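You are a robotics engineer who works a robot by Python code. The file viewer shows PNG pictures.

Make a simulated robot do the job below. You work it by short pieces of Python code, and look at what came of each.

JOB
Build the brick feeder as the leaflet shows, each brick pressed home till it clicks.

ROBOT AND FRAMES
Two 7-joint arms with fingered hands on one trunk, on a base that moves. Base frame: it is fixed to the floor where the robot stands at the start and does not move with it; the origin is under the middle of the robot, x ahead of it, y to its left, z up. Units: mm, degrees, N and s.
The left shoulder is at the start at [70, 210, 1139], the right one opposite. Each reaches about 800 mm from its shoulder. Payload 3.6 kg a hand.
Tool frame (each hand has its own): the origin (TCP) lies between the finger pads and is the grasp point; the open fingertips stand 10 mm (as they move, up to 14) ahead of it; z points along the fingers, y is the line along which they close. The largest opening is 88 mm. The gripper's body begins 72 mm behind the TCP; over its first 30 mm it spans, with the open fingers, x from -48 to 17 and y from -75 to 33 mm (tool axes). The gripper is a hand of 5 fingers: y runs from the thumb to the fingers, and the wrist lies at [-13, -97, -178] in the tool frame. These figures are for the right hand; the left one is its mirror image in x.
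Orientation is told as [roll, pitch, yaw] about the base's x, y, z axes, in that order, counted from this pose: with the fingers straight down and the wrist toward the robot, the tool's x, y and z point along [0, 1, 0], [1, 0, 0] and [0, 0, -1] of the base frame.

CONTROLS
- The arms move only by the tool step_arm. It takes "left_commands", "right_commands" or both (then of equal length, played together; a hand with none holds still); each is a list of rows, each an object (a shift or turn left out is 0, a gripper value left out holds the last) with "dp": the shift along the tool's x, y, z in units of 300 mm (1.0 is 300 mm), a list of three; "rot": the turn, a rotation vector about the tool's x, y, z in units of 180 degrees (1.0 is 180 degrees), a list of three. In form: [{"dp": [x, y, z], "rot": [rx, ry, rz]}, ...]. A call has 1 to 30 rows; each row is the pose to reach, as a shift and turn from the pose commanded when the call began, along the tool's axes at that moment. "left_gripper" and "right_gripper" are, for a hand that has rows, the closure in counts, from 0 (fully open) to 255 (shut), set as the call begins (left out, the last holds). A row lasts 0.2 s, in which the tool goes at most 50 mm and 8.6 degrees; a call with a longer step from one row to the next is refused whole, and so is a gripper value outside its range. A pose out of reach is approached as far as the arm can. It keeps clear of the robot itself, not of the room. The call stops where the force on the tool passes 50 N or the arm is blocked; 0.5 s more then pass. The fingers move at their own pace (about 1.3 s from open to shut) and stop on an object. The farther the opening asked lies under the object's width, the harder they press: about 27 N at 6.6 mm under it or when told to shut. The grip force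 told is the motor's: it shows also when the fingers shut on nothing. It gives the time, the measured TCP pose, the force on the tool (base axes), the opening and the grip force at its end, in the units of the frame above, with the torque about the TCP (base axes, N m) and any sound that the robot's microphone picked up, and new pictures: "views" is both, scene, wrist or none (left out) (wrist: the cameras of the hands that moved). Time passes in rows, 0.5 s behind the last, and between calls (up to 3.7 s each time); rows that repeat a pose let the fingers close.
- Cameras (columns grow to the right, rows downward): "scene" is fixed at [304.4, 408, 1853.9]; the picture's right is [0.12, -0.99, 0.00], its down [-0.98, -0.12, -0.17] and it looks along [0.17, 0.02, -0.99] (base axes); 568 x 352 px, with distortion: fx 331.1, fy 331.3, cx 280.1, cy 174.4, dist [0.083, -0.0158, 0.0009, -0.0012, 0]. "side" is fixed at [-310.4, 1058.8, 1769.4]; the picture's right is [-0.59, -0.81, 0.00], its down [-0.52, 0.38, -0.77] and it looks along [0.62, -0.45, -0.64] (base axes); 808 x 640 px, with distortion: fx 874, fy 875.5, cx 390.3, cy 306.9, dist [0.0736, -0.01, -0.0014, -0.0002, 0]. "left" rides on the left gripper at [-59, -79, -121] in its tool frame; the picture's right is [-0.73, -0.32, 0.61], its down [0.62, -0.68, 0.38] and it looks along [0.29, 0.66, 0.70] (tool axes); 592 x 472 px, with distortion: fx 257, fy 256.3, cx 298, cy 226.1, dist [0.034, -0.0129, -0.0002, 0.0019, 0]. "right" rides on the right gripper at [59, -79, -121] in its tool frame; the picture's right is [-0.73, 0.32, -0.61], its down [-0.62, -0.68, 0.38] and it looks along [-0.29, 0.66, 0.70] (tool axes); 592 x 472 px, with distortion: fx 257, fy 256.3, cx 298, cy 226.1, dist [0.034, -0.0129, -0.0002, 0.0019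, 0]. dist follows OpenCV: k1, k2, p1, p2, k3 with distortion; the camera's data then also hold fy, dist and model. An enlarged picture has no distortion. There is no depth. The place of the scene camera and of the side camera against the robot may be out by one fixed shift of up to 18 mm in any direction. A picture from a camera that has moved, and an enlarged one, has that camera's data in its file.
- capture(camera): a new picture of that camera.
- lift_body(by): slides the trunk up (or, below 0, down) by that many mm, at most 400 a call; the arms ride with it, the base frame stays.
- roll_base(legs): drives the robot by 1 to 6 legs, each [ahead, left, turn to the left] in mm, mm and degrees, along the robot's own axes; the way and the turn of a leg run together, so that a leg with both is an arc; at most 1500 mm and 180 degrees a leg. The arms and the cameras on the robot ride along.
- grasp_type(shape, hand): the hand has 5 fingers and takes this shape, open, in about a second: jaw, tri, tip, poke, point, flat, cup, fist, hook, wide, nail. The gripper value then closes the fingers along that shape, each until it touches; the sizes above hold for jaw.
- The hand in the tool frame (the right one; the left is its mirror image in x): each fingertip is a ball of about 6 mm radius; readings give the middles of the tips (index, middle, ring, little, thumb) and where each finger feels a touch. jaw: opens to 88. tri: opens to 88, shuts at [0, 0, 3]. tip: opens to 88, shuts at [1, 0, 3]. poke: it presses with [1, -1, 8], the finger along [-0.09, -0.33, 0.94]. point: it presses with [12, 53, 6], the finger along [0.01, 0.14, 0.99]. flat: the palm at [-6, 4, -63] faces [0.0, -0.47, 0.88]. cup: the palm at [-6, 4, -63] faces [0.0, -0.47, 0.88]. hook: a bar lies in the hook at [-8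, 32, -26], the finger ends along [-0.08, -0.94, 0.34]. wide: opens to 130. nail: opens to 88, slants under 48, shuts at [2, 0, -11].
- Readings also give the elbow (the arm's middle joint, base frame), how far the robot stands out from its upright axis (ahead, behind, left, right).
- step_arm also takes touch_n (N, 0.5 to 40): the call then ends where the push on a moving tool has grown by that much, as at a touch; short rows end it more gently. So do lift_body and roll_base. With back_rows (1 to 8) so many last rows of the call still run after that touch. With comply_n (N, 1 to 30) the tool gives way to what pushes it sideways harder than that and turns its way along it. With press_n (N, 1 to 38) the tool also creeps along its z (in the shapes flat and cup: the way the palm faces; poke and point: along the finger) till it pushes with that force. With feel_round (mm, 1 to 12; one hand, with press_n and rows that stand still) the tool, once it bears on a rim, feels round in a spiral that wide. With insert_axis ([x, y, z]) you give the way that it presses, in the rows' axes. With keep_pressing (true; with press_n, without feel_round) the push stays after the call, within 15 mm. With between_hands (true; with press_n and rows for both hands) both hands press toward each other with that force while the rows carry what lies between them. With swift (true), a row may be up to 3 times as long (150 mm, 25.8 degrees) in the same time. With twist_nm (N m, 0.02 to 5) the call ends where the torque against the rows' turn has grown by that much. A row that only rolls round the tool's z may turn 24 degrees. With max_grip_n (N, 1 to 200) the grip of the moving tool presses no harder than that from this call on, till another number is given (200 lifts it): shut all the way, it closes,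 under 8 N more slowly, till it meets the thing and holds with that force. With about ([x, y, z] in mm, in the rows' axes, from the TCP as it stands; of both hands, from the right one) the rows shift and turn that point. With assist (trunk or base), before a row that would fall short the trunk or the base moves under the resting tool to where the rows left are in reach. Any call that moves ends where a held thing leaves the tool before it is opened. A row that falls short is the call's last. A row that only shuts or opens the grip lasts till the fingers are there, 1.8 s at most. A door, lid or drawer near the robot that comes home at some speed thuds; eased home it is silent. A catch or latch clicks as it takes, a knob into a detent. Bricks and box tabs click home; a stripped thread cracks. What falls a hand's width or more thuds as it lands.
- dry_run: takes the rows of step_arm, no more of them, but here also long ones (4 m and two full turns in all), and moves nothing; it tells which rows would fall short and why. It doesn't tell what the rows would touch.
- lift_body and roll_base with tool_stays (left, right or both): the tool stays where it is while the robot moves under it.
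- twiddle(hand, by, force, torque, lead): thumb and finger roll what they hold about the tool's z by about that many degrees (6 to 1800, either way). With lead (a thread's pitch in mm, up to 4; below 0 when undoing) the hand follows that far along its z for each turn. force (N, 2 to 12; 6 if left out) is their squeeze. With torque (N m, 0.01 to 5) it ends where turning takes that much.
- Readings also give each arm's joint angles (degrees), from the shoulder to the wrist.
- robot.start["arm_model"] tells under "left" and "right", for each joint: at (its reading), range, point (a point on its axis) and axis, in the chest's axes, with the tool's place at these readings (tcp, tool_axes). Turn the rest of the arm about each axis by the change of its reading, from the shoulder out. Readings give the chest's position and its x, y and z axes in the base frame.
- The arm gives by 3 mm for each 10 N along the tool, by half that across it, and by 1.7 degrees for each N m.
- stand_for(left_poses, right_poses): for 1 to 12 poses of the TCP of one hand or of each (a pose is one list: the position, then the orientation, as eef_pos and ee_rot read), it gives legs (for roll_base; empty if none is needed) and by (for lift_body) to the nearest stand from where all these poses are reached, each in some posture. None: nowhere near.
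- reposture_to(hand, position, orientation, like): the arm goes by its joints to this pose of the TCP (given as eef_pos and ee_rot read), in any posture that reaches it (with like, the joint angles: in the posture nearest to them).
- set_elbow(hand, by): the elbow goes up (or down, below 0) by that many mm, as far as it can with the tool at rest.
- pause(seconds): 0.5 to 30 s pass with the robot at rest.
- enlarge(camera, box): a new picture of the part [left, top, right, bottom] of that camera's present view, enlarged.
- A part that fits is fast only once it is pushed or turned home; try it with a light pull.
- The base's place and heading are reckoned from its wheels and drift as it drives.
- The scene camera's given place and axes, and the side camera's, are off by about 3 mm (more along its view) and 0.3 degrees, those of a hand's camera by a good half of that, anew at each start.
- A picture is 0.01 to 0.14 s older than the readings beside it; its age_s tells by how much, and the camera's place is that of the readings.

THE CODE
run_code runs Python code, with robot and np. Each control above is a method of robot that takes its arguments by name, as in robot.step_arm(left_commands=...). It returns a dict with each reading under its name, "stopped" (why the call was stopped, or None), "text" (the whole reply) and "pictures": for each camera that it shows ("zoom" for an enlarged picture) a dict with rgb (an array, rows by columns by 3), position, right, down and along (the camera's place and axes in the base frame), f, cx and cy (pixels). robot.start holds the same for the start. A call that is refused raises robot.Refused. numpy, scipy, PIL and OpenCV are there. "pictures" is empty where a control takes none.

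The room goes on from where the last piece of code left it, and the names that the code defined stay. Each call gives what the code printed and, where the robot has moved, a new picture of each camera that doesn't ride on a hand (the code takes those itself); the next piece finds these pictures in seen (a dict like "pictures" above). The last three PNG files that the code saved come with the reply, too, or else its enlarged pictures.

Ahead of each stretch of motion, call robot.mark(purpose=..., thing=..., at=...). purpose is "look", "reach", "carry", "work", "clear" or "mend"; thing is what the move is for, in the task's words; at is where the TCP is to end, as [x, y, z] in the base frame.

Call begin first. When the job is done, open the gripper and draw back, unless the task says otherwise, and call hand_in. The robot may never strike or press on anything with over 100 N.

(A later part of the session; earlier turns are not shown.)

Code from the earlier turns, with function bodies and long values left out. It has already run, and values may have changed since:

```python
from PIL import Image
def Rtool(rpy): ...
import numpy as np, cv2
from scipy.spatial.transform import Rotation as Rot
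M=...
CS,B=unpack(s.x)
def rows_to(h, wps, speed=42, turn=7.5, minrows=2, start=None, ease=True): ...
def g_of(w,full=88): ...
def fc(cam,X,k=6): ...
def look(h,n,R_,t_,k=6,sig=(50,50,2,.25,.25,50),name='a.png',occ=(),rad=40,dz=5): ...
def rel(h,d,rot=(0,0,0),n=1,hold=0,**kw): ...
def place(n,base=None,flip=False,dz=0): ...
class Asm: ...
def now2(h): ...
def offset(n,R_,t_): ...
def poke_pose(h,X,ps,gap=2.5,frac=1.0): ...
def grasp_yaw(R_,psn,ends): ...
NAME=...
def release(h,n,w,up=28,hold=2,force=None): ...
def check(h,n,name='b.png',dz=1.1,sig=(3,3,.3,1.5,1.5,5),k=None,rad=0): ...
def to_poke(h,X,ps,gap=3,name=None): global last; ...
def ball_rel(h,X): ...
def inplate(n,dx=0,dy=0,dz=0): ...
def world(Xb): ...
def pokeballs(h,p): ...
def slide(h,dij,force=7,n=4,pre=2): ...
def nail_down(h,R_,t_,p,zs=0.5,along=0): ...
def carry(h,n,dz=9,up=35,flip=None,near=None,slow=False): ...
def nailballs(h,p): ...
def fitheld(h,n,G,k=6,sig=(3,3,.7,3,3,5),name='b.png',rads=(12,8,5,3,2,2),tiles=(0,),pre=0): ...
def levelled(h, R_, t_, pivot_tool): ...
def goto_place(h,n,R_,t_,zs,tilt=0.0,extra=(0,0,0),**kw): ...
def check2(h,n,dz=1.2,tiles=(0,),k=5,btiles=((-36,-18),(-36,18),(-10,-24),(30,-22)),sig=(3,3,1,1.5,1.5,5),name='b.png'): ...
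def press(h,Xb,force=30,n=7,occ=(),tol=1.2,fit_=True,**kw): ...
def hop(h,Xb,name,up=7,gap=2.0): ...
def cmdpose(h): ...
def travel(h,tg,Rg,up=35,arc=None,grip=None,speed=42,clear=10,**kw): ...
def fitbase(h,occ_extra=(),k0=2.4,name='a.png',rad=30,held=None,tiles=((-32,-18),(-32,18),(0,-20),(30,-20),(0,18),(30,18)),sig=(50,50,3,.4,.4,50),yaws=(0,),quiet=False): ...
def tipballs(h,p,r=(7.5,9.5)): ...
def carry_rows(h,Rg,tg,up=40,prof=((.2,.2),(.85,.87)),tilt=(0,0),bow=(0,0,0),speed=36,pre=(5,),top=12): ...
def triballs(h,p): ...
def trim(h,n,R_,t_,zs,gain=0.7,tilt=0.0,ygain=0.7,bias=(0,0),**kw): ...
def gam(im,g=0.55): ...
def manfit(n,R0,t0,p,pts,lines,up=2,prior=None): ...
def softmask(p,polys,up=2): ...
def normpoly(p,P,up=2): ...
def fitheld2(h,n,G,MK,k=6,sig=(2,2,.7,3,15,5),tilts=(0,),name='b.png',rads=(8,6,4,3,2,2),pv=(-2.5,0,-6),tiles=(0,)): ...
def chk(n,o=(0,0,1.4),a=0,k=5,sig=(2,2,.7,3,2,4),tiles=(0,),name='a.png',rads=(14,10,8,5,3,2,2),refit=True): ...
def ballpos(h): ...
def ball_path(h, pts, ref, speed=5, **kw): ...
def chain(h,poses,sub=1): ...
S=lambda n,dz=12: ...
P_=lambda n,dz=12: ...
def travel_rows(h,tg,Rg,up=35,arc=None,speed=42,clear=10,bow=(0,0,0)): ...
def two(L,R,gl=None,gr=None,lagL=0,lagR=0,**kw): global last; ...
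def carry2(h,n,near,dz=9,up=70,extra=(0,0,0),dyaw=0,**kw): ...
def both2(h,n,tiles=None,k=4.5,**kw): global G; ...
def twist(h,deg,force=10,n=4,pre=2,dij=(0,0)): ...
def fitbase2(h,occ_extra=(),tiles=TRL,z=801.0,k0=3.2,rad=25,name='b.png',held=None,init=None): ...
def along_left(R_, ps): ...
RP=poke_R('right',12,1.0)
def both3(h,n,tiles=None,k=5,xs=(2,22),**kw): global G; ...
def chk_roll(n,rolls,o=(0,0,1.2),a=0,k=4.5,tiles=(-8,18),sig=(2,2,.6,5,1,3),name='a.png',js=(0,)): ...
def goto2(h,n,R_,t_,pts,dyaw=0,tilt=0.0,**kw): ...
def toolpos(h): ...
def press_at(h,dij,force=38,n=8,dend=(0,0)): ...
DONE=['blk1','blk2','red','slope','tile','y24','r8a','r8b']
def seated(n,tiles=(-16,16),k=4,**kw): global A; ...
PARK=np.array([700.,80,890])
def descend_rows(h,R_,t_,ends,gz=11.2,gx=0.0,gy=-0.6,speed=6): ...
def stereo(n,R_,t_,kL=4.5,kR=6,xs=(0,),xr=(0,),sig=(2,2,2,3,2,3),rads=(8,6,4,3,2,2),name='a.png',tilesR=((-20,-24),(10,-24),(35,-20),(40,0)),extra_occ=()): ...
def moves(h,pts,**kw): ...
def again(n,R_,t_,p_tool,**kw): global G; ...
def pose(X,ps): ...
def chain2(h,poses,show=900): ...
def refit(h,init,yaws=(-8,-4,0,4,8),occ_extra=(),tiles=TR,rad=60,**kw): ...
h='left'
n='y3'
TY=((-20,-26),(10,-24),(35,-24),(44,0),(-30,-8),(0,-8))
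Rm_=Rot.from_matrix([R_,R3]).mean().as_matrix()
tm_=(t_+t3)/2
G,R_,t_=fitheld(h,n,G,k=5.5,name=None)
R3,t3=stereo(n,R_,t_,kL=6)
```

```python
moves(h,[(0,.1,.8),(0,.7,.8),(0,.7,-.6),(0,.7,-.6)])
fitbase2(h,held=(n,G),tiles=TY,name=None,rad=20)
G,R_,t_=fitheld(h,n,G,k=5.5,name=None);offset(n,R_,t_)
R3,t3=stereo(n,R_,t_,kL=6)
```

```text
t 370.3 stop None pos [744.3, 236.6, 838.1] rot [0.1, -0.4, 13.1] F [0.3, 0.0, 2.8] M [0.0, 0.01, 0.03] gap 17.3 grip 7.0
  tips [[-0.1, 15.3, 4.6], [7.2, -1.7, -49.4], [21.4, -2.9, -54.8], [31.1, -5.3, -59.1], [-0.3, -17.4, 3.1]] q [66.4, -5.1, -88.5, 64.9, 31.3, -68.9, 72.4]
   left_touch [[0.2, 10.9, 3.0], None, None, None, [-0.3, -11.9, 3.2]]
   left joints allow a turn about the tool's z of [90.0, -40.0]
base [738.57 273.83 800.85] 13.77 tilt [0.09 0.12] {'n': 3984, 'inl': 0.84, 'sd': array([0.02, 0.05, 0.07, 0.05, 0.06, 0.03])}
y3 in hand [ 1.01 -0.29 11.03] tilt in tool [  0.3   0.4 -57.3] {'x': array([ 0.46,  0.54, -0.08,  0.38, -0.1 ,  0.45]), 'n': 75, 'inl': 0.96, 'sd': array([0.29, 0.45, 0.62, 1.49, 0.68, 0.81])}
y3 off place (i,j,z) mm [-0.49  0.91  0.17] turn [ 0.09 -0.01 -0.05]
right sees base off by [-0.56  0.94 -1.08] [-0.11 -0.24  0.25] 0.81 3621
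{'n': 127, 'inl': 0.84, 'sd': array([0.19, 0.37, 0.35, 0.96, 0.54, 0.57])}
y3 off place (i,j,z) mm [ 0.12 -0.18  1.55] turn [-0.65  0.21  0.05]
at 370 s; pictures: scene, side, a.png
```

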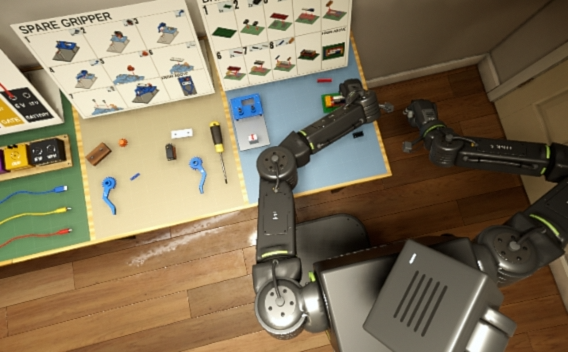

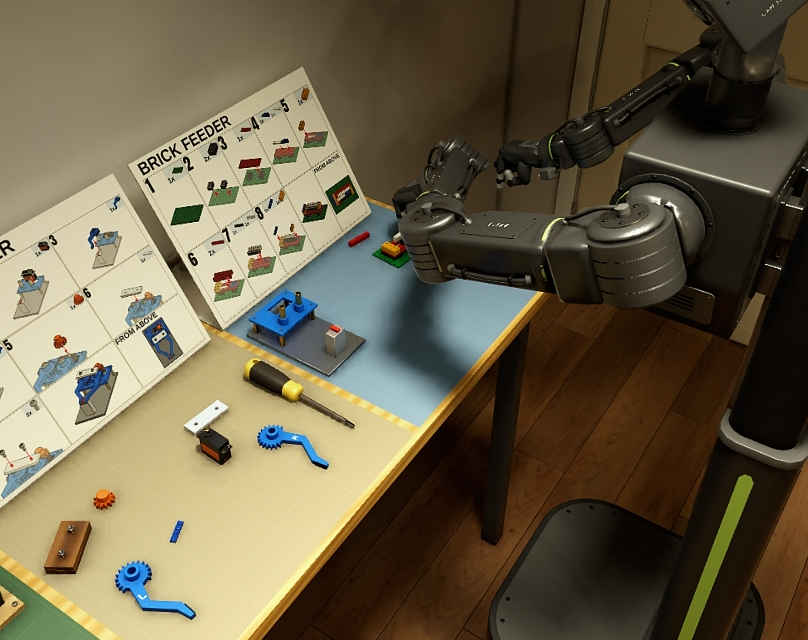

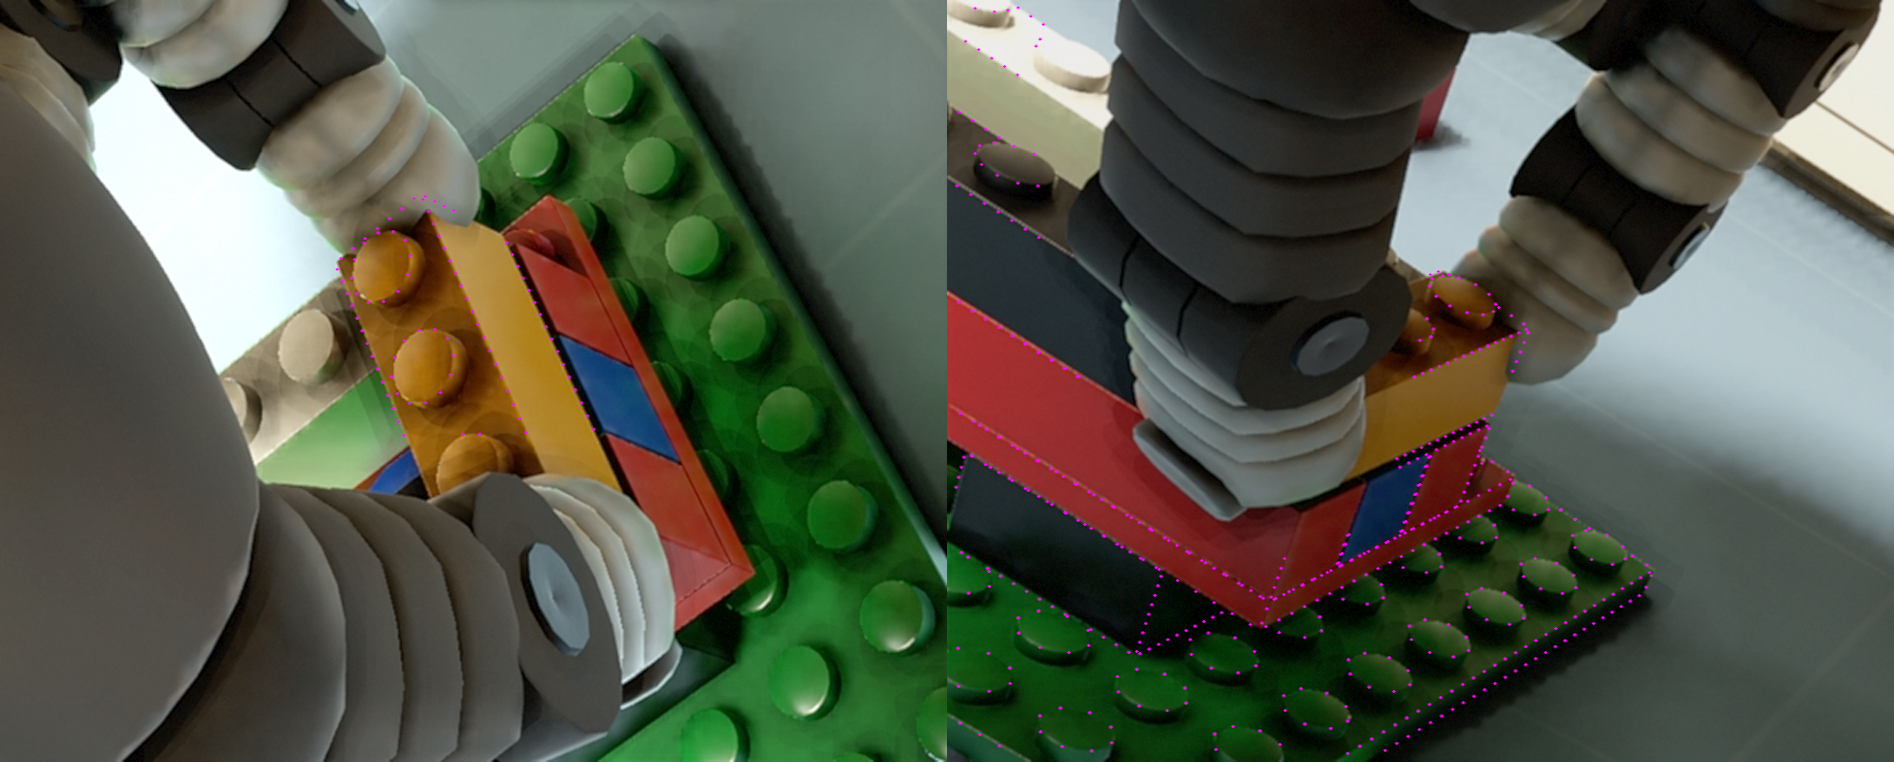

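```python
rel(h,[0,0,-.8],n=1,grip=255,max_grip_n=2,quiet=True)
release(h,n,33,up=30,hold=2)
fitbase2(h,occ_extra=[(M[n],R3,t3)],tiles=TY,name=None,rad=20)
R3,t3=stereo(n,*[place(n)[0],place(n,dz=1.3)[1]],kL=6)
```

```text
t 373.8 stop None pos [743.5, 235.7, 869.2] rot [0.1, -0.4, 13.1] F [0.8, -0.6, 0.3] M [0.0, 0.04, 0.0] gap 34.9 grip 0.0
  tips [[-0.1, 22.4, 2.8], [6.6, -3.8, -39.0], [21.0, -6.4, -47.0], [30.0, -6.8, -51.8], [0.6, -23.6, 2.0]] q [70.1, -4.1, -88.3, 68.6, 34.6, -72.0, 72.9]
   left joints allow a turn about the tool's z of [90.0, -40.0]
base [738.07 274.79 800.91] 13.13 tilt [0.06 0.14] {'n': 4331, 'inl': 0.84, 'sd': array([0.02, 0.05, 0.08, 0.05, 0.05, 0.03])}
right sees base off by [ 0.25  0.59 -1.19] [-0.13 -0.18  0.2 ] 0.8 4162
{'n': 275, 'inl': 0.82, 'sd': array([0.09, 0.13, 0.14, 0.42, 0.42, 0.23])}
y3 off place (i,j,z) mm [ 0.03 -0.02  1.32] turn [-1.05  1.21 -0.07]
at 374 s; pictures: scene, side, a.png
```

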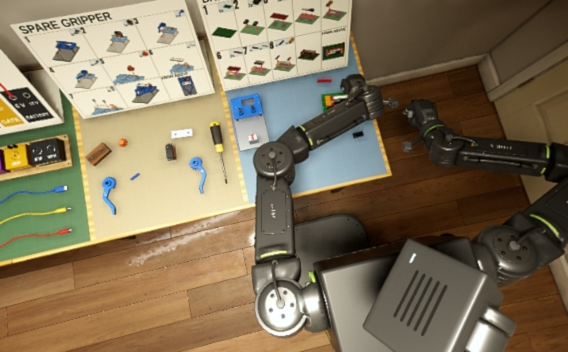

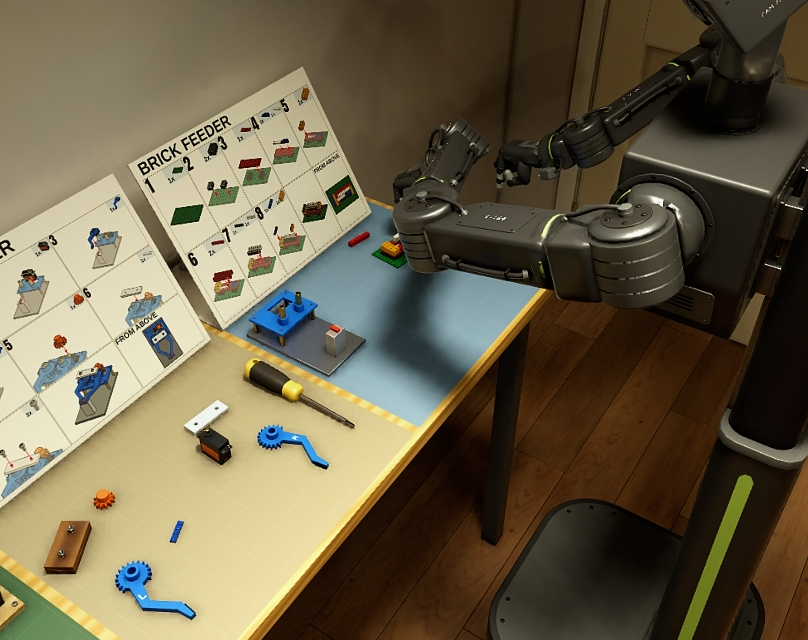

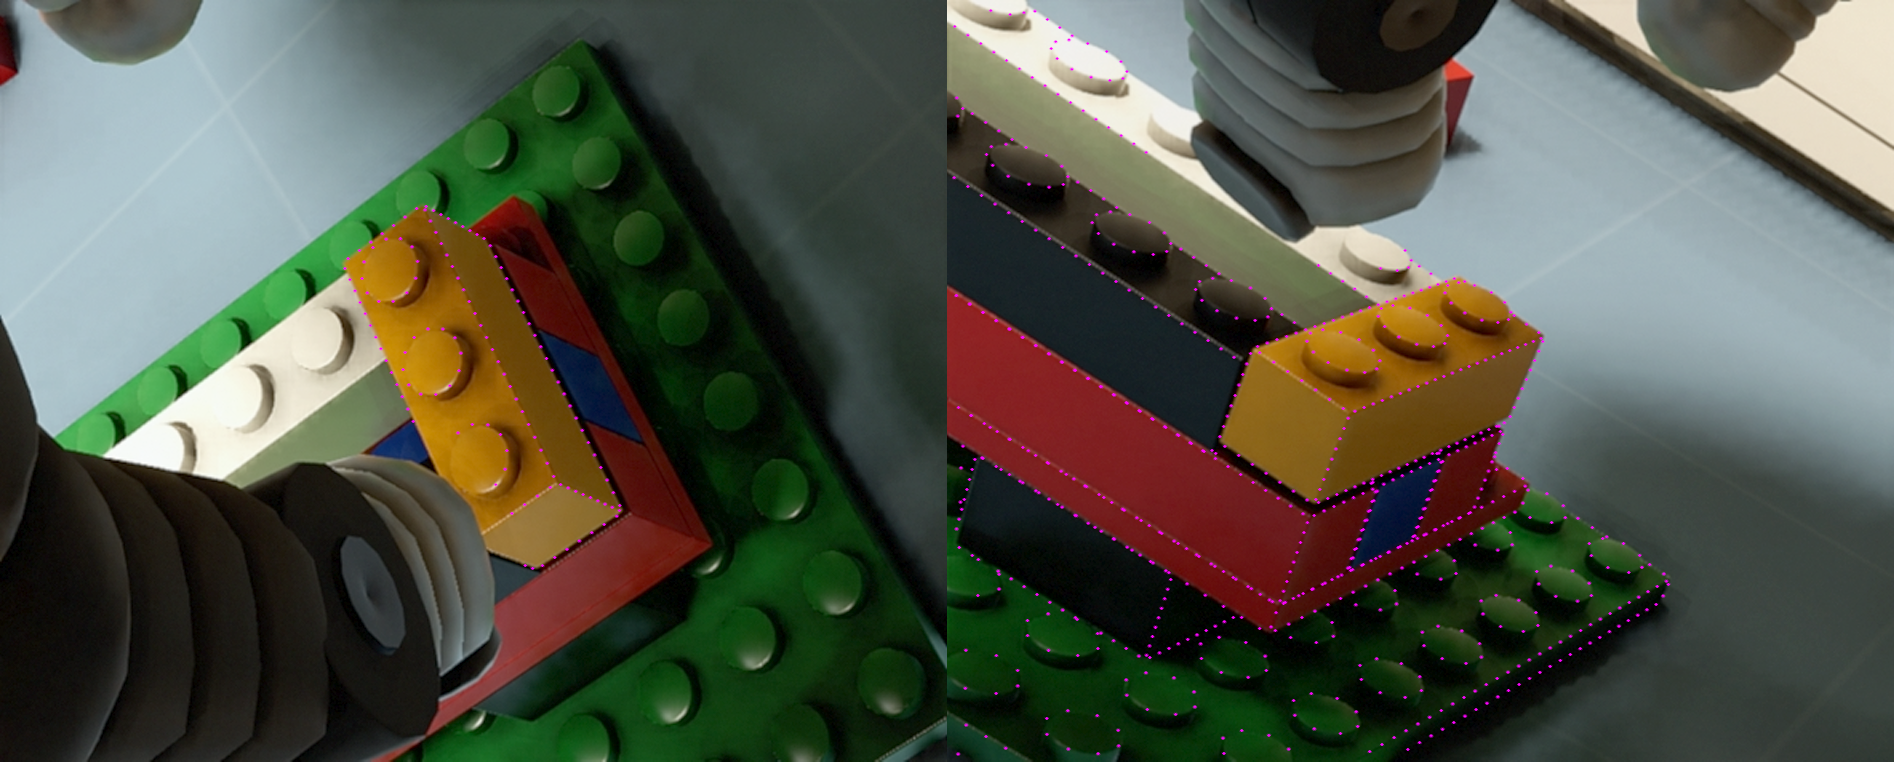

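```python
robot.mark(purpose='reach',thing=NAME['bpl'],at=P_('bpl',-3).tolist())
last=robot.grasp_type(shape='nail',hand='left')
n='y3';ref=place(n,(np.eye(3),np.zeros(3)))[1]
tgR,RgR=poke_pose('right',world(ref+[0,-4,12.6]),11,gap=5)
L=travel_rows('left',P_('bpl',42),Rtool([0,0,135.9]),arc=898,clear=5,speed=46)
R=rows_to('right',[(tgR+[-8,-35,28],RgR),(tgR,RgR)],speed=30)
print(len(L),len(R))
two(L,R,gl=g_of(43),lagR=7)
h='right'
TR3=((-30,-24),(-30,10),(0,-26),(20,-26),(-5,0),(35,-28))
fitbase2(h,occ_extra=[(M[n],)+place(n,dz=1.3)],tiles=TR3,name='b.png')
print('ball',ballpos(h)-ref)
```

```text
20 8
20 rows
t 380.0 stop None pos [411.6, 881.1, 839.9] rot [0.1, 0.0, 135.7] F [-0.1, 0.6, 0.3] M [-0.03, -0.01, 0.03] gap 42.6 grip 0.1
  tips [[-0.6, 27.1, -10.1], [6.6, -3.8, -39.0], [21.3, -6.5, -46.6], [30.0, -6.8, -51.8], [-0.7, -27.5, -10.9]] q [95.2, 54.6, -137.7, 61.2, 81.8, -73.6, 127.6]
   left joints allow a turn about the tool's z of [90.0, -20.0]
   right joints allow a turn about the tool's z of [10.0, -360.0]
t 380.0 stop None pos [738.3, 237.1, 852.5] rot [5.6, -19.3, 10.6] F [0.3, 0.3, -0.6] M [0.0, 0.0, 0.0] gap 0.1 grip 0.2
  tips [[2.0, -0.5, 2.0], [-7.5, -3.1, -40.1], [-20.6, -5.7, -45.8], [-30.6, -7.7, -52.6], [4.9, -2.2, -33.6]] q [67.5, 41.9, -99.3, 109.9, 5.5, -71.0, 103.8]
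   left joints allow a turn about the tool's z of [90.0, -20.0]
   right joints allow a turn about the tool's z of [10.0, -360.0]
base [739.5  275.78 800.85] 13.26 tilt [0.01 0.4 ] {'n': 5849, 'inl': 0.79, 'sd': array([0.03, 0.02, 0.04, 0.04, 0.05, 0.03])}
ball [-1.48 -6.03 25.35]
at 380 s; pictures: scene, side, b.png
```

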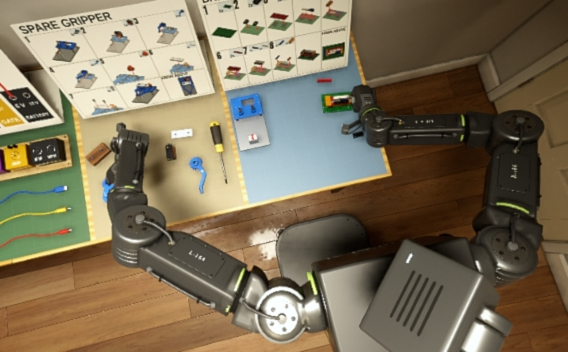

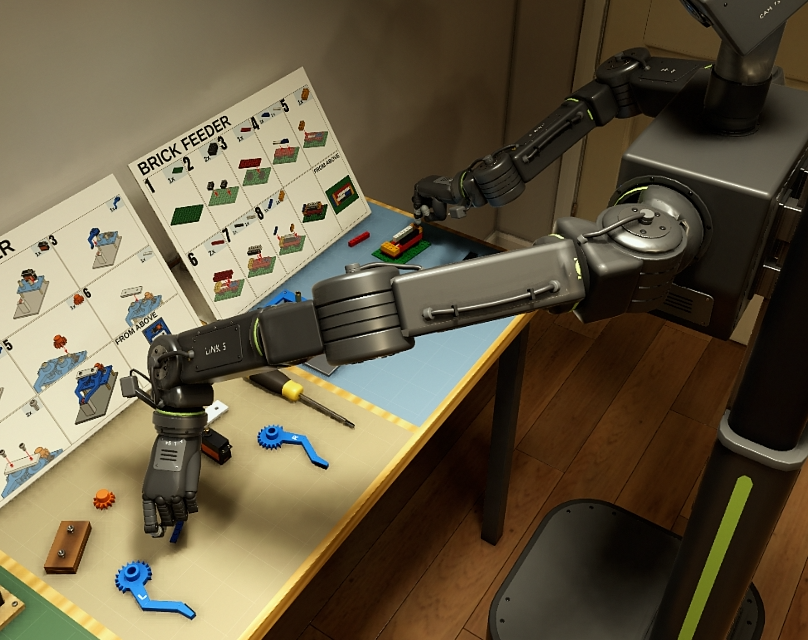

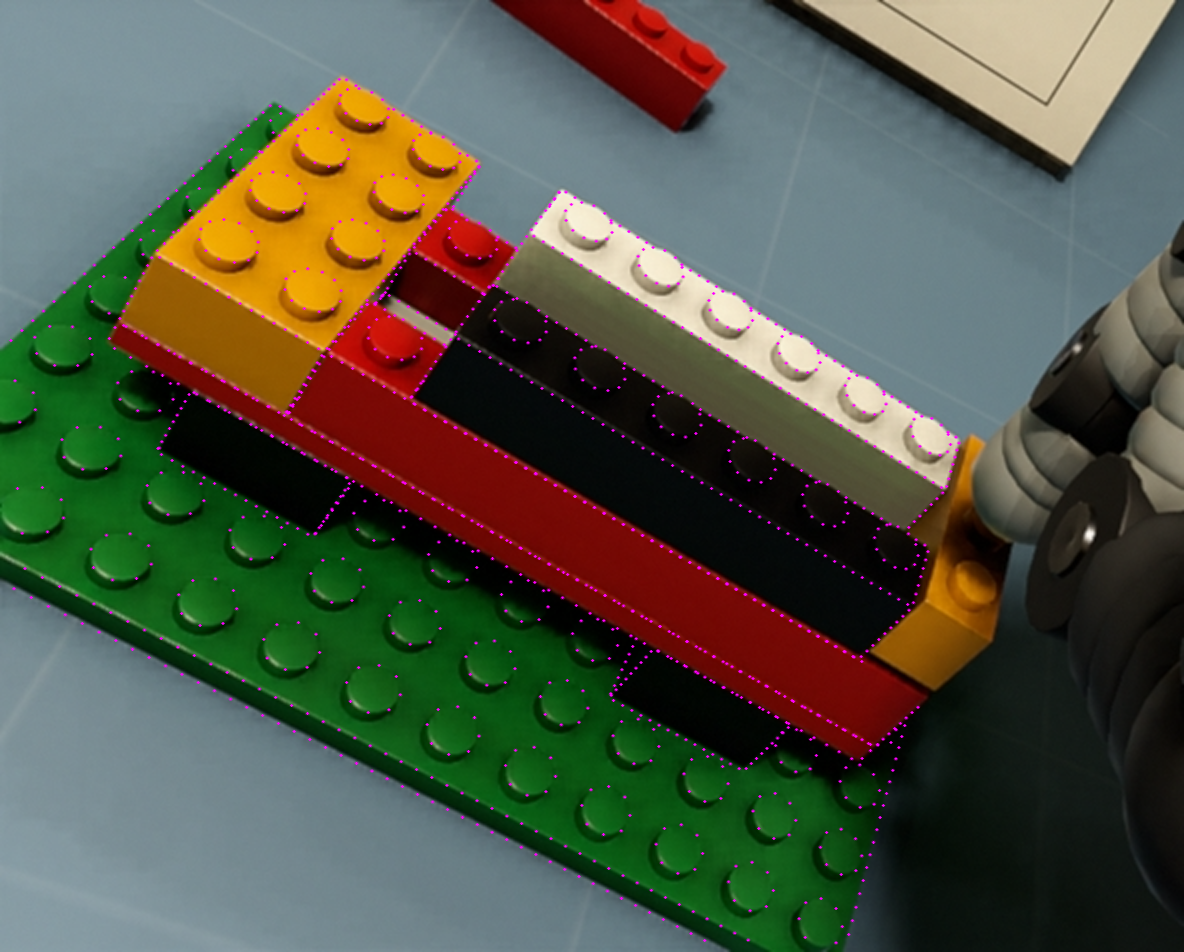

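```python
robot.mark(purpose='work',thing=NAME['y3'],at=(now2('right')[1]+[0,0,-11]).tolist())
ball_path(h,[(-.6,-4.6,21.8),(-.6,-4.6,19)],ref,speed=5,quiet=True)
fitbase2(h,occ_extra=[(M[n],)+place(n,dz=1.3)],tiles=TR3,name=None)
b=ballpos(h)-ref;print('ball',b)
if abs(b[0]+.5)<1.1 and abs(b[1]+4.5)<2:
    r=press_at(h,(0,0),force=24,n=7,dend=(0,-1.6))
    fitbase2(h,occ_extra=[(M[n],)+place(n,dz=.5)],tiles=TR3,name=None)
    print('ball',ballpos(h)-ref)
    R_,t_=chk(n,(0,0,.5),k=6,tiles=(-6,),sig=(.3,.3,1,3,3,2),refit=False,rads=(6,4,3,2,2))
p=fc('side',world(ref+[0,0,8]),12);Image.fromarray(gam(p['rgb'],.6)).save('b.png')
```

```text
base [739.4  274.62 799.97] 13.16 tilt [-0.02  0.38] {'n': 5577, 'inl': 0.79, 'sd': array([0.03, 0.02, 0.04, 0.04, 0.05, 0.03])}
ball [-0.03 -4.43 18.87]
t 382.8 stop None pos [738.1, 237.7, 843.6] rot [5.9, -20.0, 10.1] F [-1.2, -1.2, 22.4] M [0.05, -0.08, 0.0] gap 0.1 grip 0.1
  tips [[1.9, 0.0, 1.6], [-7.5, -3.1, -40.1], [-20.6, -5.7, -45.8], [-30.6, -7.7, -52.6], [4.9, -2.2, -33.6]] q [65.6, 41.2, -99.1, 107.9, 3.1, -70.2, 104.9]
   right_touch [[0.4, 2.8, 8.3], None, None, None, None]
   right joints allow a turn about the tool's z of [60.0, -350.0]
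   heard click
['heard: click']
base [739.2  274.61 799.49] 13.23 tilt [0.02 0.4 ] {'n': 5504, 'inl': 0.8, 'sd': array([0.04, 0.02, 0.04, 0.04, 0.05, 0.04])}
ball [-0.82 -5.72 15.53]
{'x': array([-0.04, -0.02, -0.36,  0.08, -0.58,  0.4 ]), 'n': 12, 'inl': 1.0, 'sd': array([0.23, 0.28, 0.54, 2.19, 2.03, 0.86])}
y3 off place (i,j,z) mm [-0.04 -0.02  0.14] turn [ 0.08 -0.58  0.4 ]
at 383 s; pictures: scene, side, a.png, b.png
```

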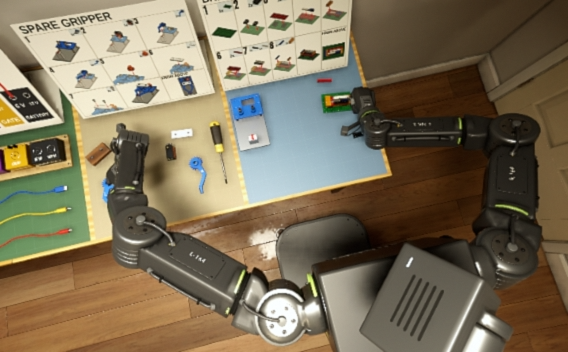

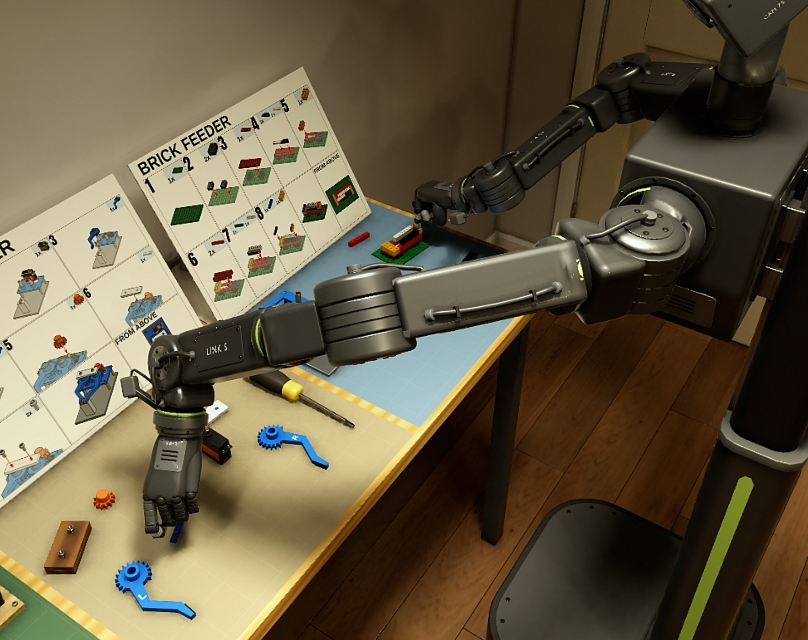

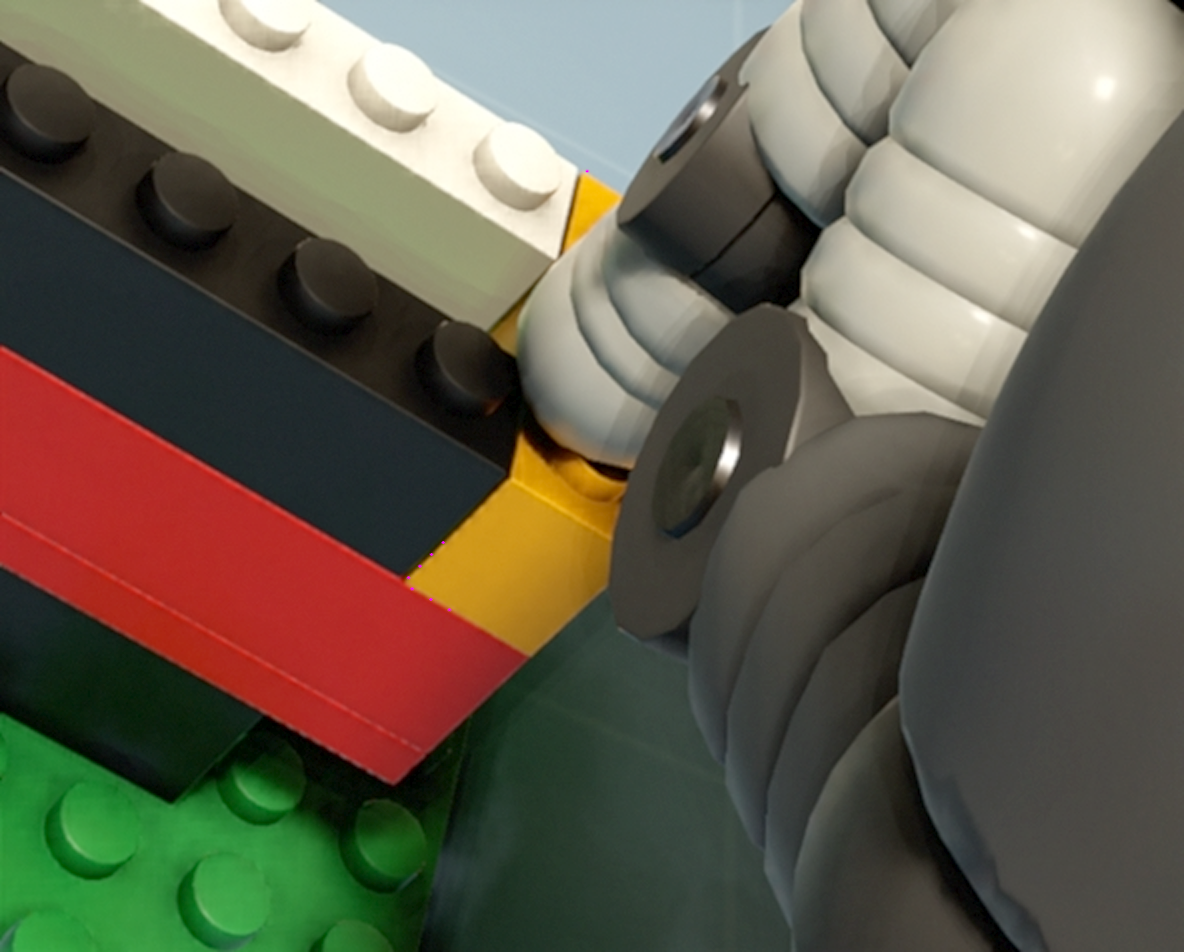

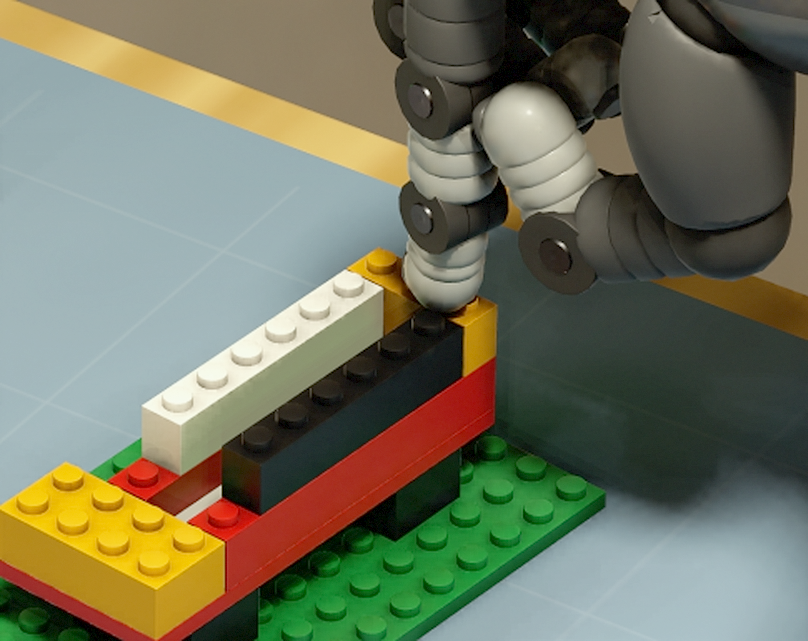

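```python
DONE.append('y3');A=Asm(DONE)
h='left';n='bpl'
R_,t_,p=look(h,n,B[n][0],B[n][1],k=5,rad=30,dz=2)
z1=robot.enlarge(camera='side',box=[255,195,325,260])['pictures']['zoom']['rgb']
z2=robot.enlarge(camera='side',box=[295,168,365,233])['pictures']['zoom']['rgb']
z3=robot.enlarge(camera='scene',box=[262,32,356,80])['pictures']['zoom']['rgb']
Image.fromarray(np.hstack([z1,z2])).save('b.png');Image.fromarray(cv2.resize(z3,None,fx=2.5,fy=2.5,interpolation=cv2.INTER_CUBIC)).save('c.png')
```

```text
bpl [411.71 879.14 799.98] -44.15 {'x': array([ 0.35,  0.05,  0.86,  0.03,  0.04, -0.03]), 'n': 166, 'inl': 0.88, 'sd': array([0.44, 0.07, 0.74, 0.24, 0.25, 0.25])}
  tool [409.96 879.9  840.55] [  0.09   0.11 135.68] in tool [-0.74 -1.71 40.57] rel yaw -179.83
at 383 s; pictures: a.png, b.png, c.png
```

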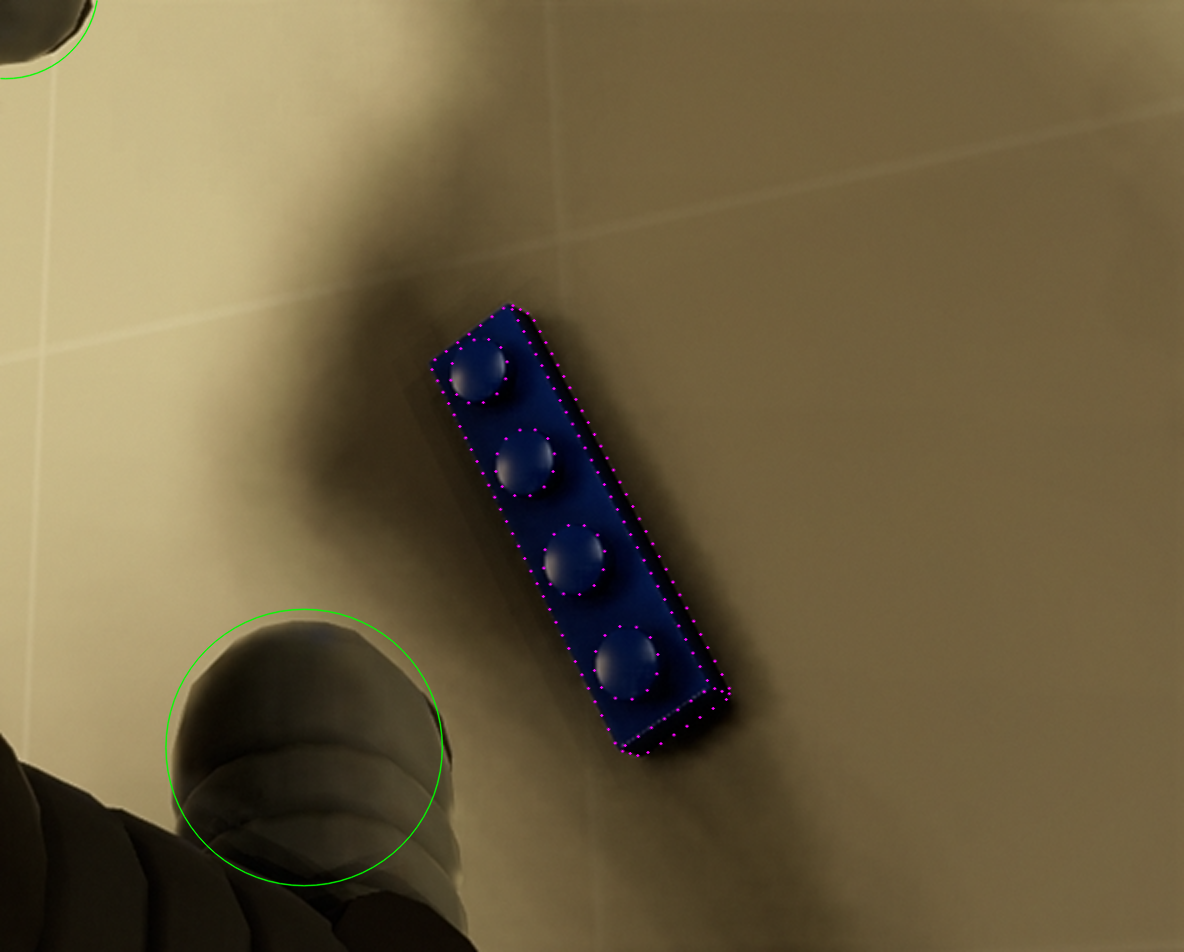

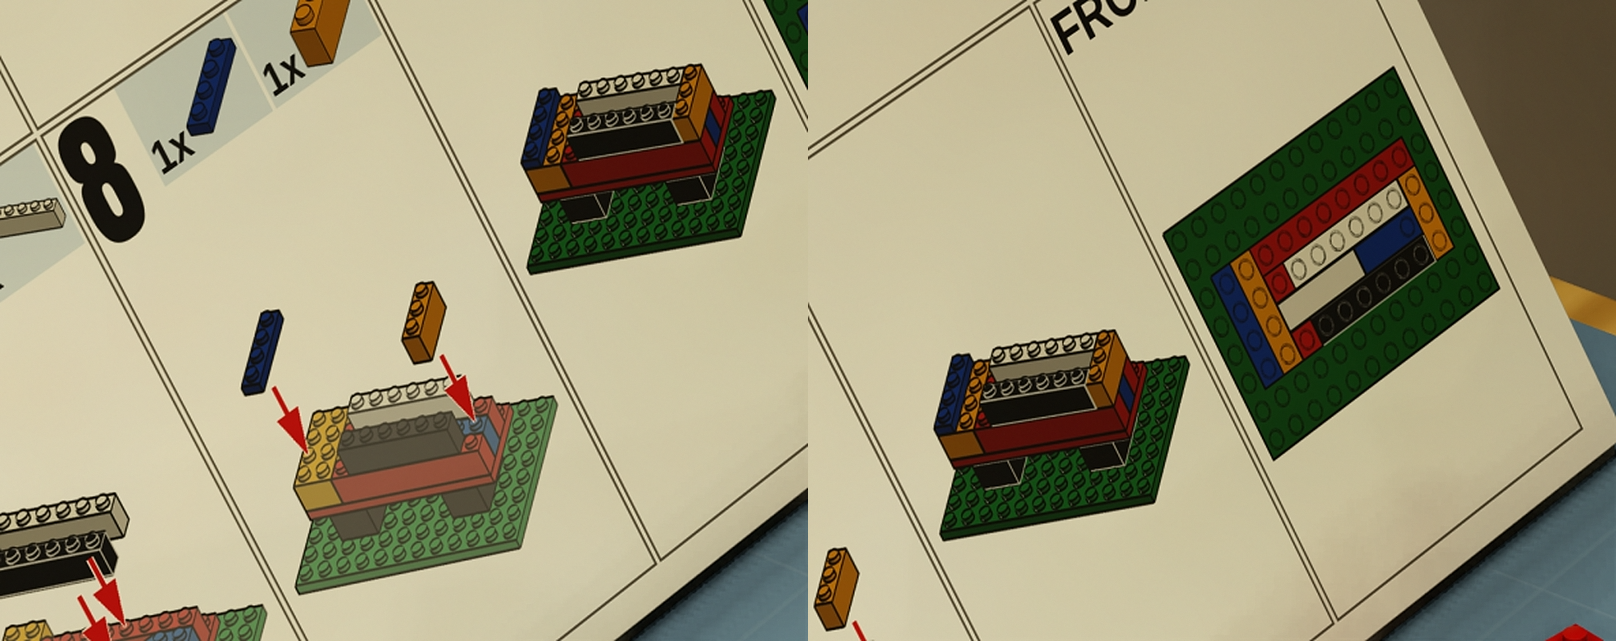

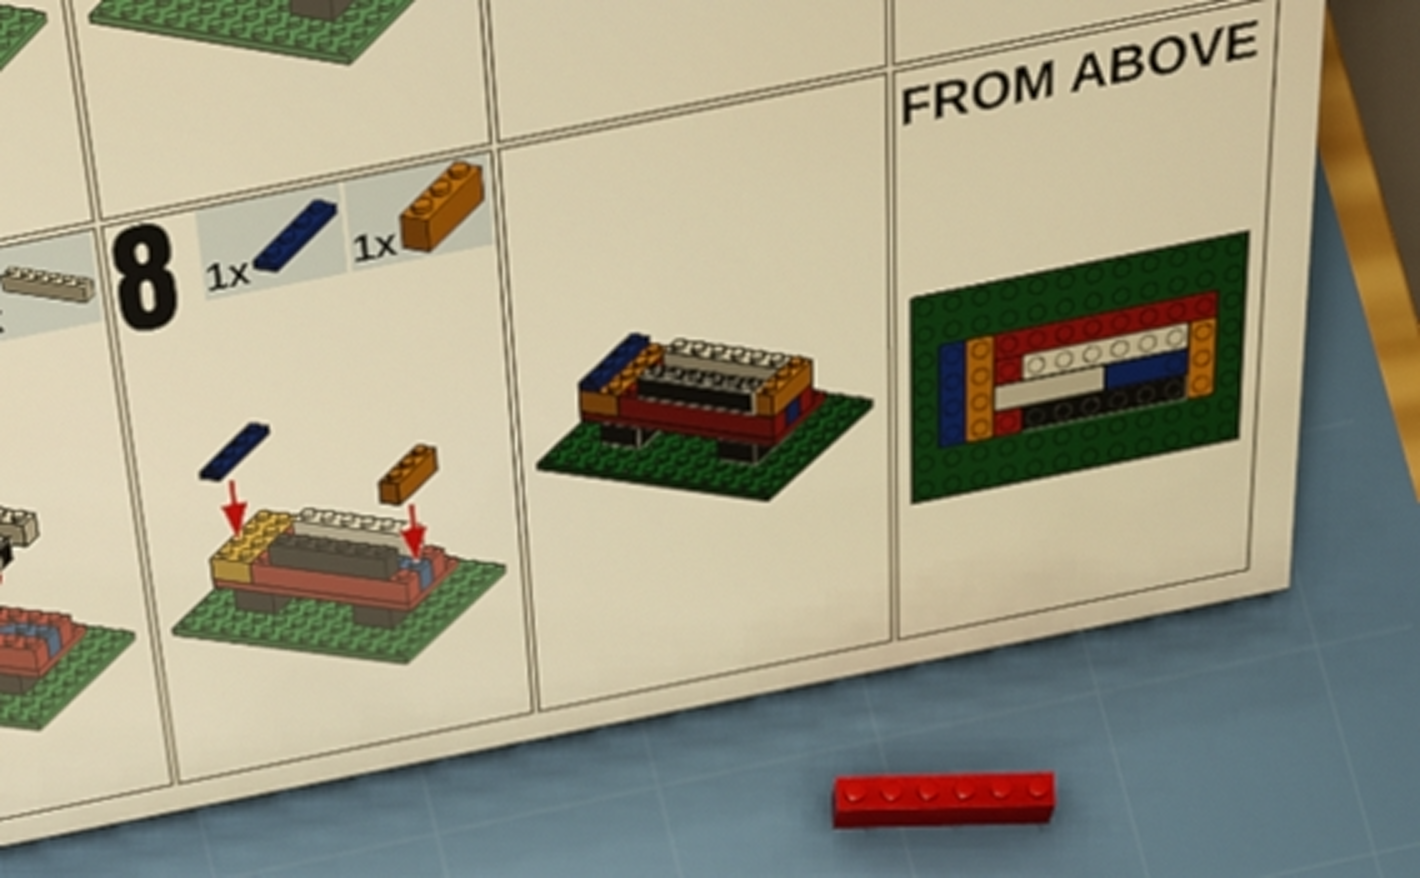

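```python
L,tg=descend_rows(h,R_,t_,True,gz=4.0,gx=0.6,gy=-0.2)
robot.mark(purpose='reach',thing=NAME[n],at=(tg-[0,0,8]).tolist())
R=travel_rows('right',PARK,RP,up=35,clear=12)
two(L,R,lagL=1)
R_,t_,p=look(h,n,R_,t_,k=4.5,rad=30,dz=2)
q=fc('side',t_+[0,0,8],10);Image.fromarray(gam(q['rgb'],.7)).save('b.png')
```

```text
9 rows
t 385.7 stop None pos [413.4, 881.2, 804.4] rot [0.4, 0.1, 136.2] F [0.2, 0.2, -0.4] M [0.0, -0.01, -0.03] gap 42.6 grip 0.1
  tips [[-0.6, 27.1, -10.1], [6.6, -3.8, -39.0], [21.3, -6.5, -46.6], [30.0, -6.8, -51.8], [-0.7, -27.5, -10.9]] q [86.4, 51.4, -133.6, 54.0, 82.7, -70.6, 126.9]
   left joints allow a turn about the tool's z of [90.0, -20.0]
   right joints allow a turn about the tool's z of [20.0, -40.0]
t 385.7 stop None pos [700.4, 78.2, 891.3] rot [5.8, -18.9, 11.2] F [0.1, 0.0, -0.2] M [-0.01, 0.02, 0.0] gap 0.1 grip 0.0
  tips [[1.9, -0.3, 3.1], [-7.5, -3.1, -40.1], [-20.6, -5.7, -45.8], [-30.6, -7.7, -52.6], [4.9, -2.2, -33.6]] q [67.2, 75.6, -100.5, 132.5, 1.1, -60.0, 100.8]
   left joints allow a turn about the tool's z of [90.0, -20.0]
   right joints allow a turn about the tool's z of [20.0, -40.0]
bpl [412.22 880.81 799.42] -43.75 {'x': array([-0.62, -0.11, -0.57,  0.01, -0.  ,  0.39]), 'n': 132, 'inl': 0.79, 'sd': array([0.77, 0.14, 0.89, 0.24, 0.25, 0.35])}
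  tool [413.31 881.63 803.2 ] [  0.31   0.09 136.18] in tool [1.33 0.22 3.79] rel yaw -179.93
at 386 s; pictures: scene, side, a.png, b.png
```

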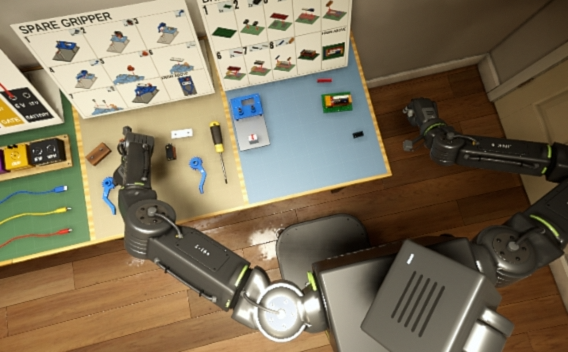

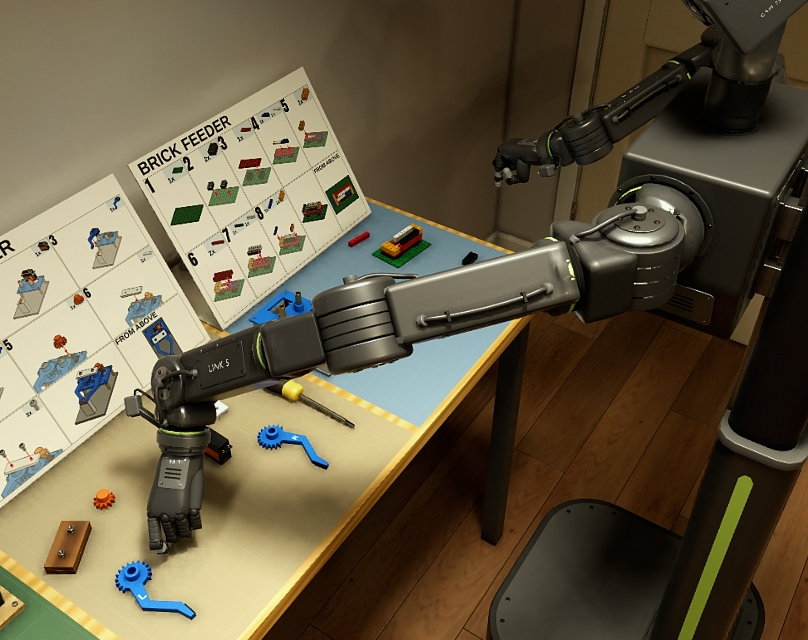

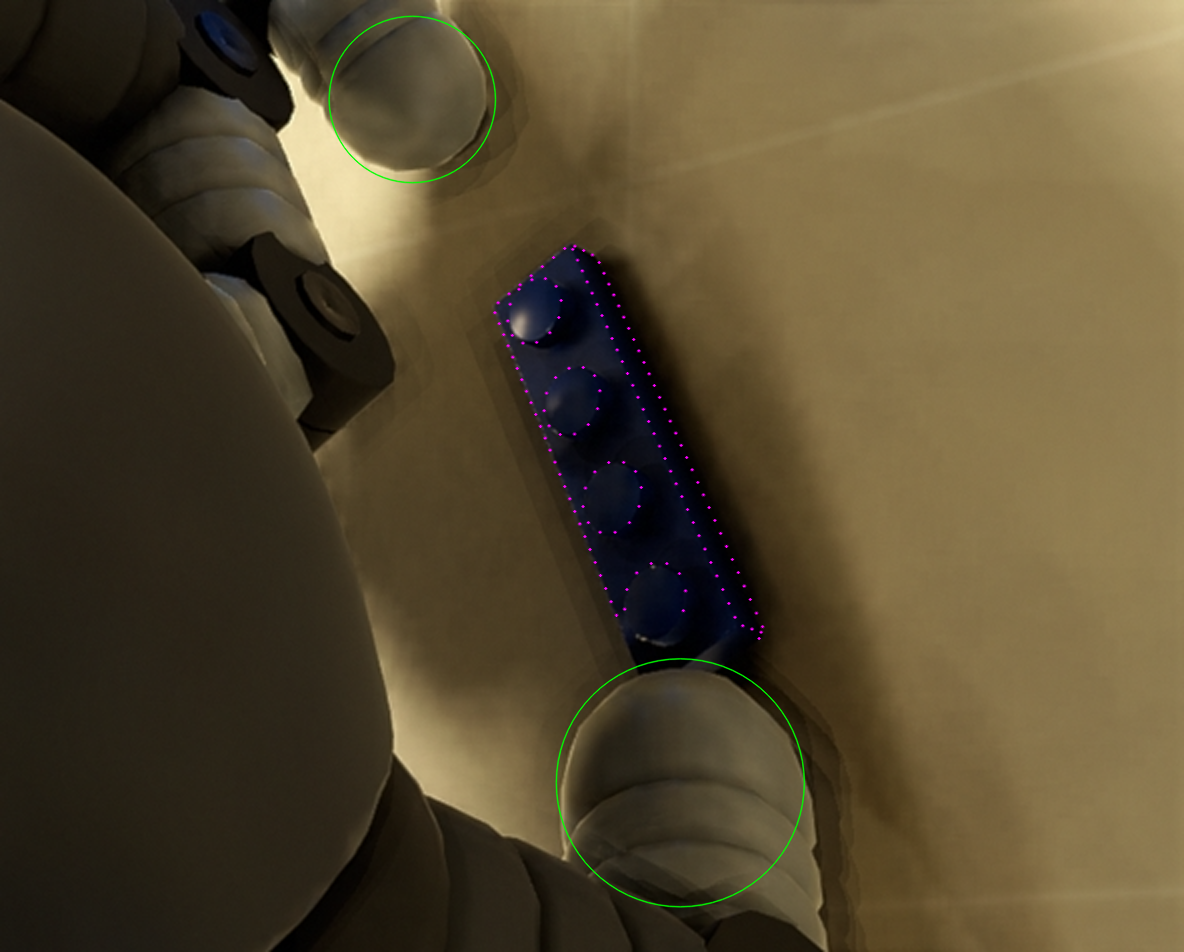

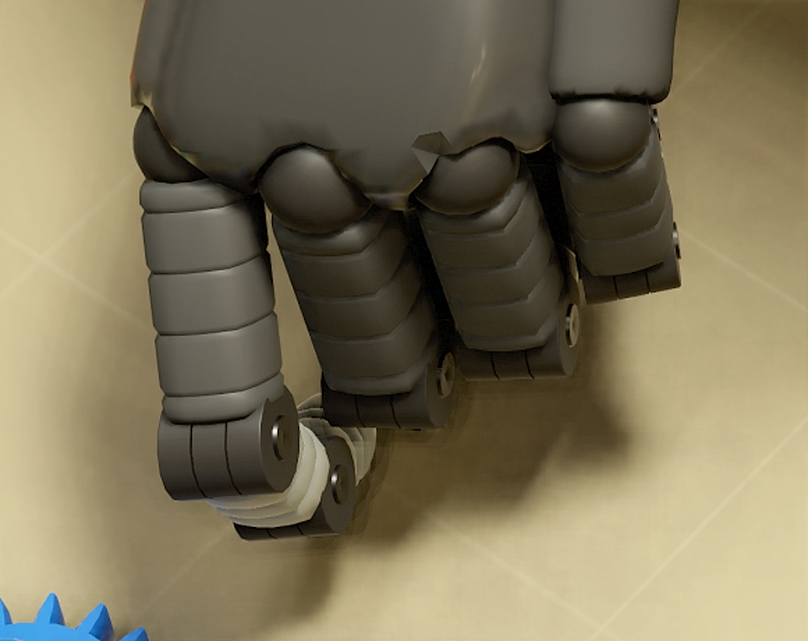

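```python
Rn,tn=p['tool'];e=Rn.T@(t_-tn)-[-.5,-.2,-0.8]
rel(h,e,n=2,quiet=True)
r=rel(h,[0,0,0],n=4,press_n=3)
R_,t_,p=look(h,n,R_,t_,k=4.5,rad=30,dz=2)
```

```text
t 387.5 stop None pos [412.6, 879.6, 796.8] rot [0.4, 0.1, 136.2] F [-0.1, 1.0, 0.1] M [0.04, 0.03, -0.04] gap 42.6 grip 0.0
  tips [[-0.6, 27.1, -10.1], [6.6, -3.8, -39.0], [21.3, -6.5, -46.6], [30.0, -6.8, -51.8], [-0.7, -27.5, -10.9]] q [85.2, 51.1, -133.3, 53.2, 82.8, -69.8, 127.1]
   left_mean force [0.23, 0.0, -0.17]
   left_touch [[-3.0, 24.5, -3.9], None, None, None, None]
   right_mean force [0.06, 0.05, 0.01]
   left joints allow a turn about the tool's z of [90.0, -20.0]
bpl [412.35 879.78 800.57] -44.47 {'x': array([ 0.83, -0.08,  1.16, -0.02,  0.02, -0.72]), 'n': 147, 'inl': 0.76, 'sd': array([0.68, 0.12, 0.76, 0.24, 0.25, 0.36])}
  tool [412.14 880.23 797.26] [  0.36   0.08 136.14] in tool [ 0.2  -0.47 -3.31] rel yaw -180.61
at 387 s; pictures: scene, side, a.png
```

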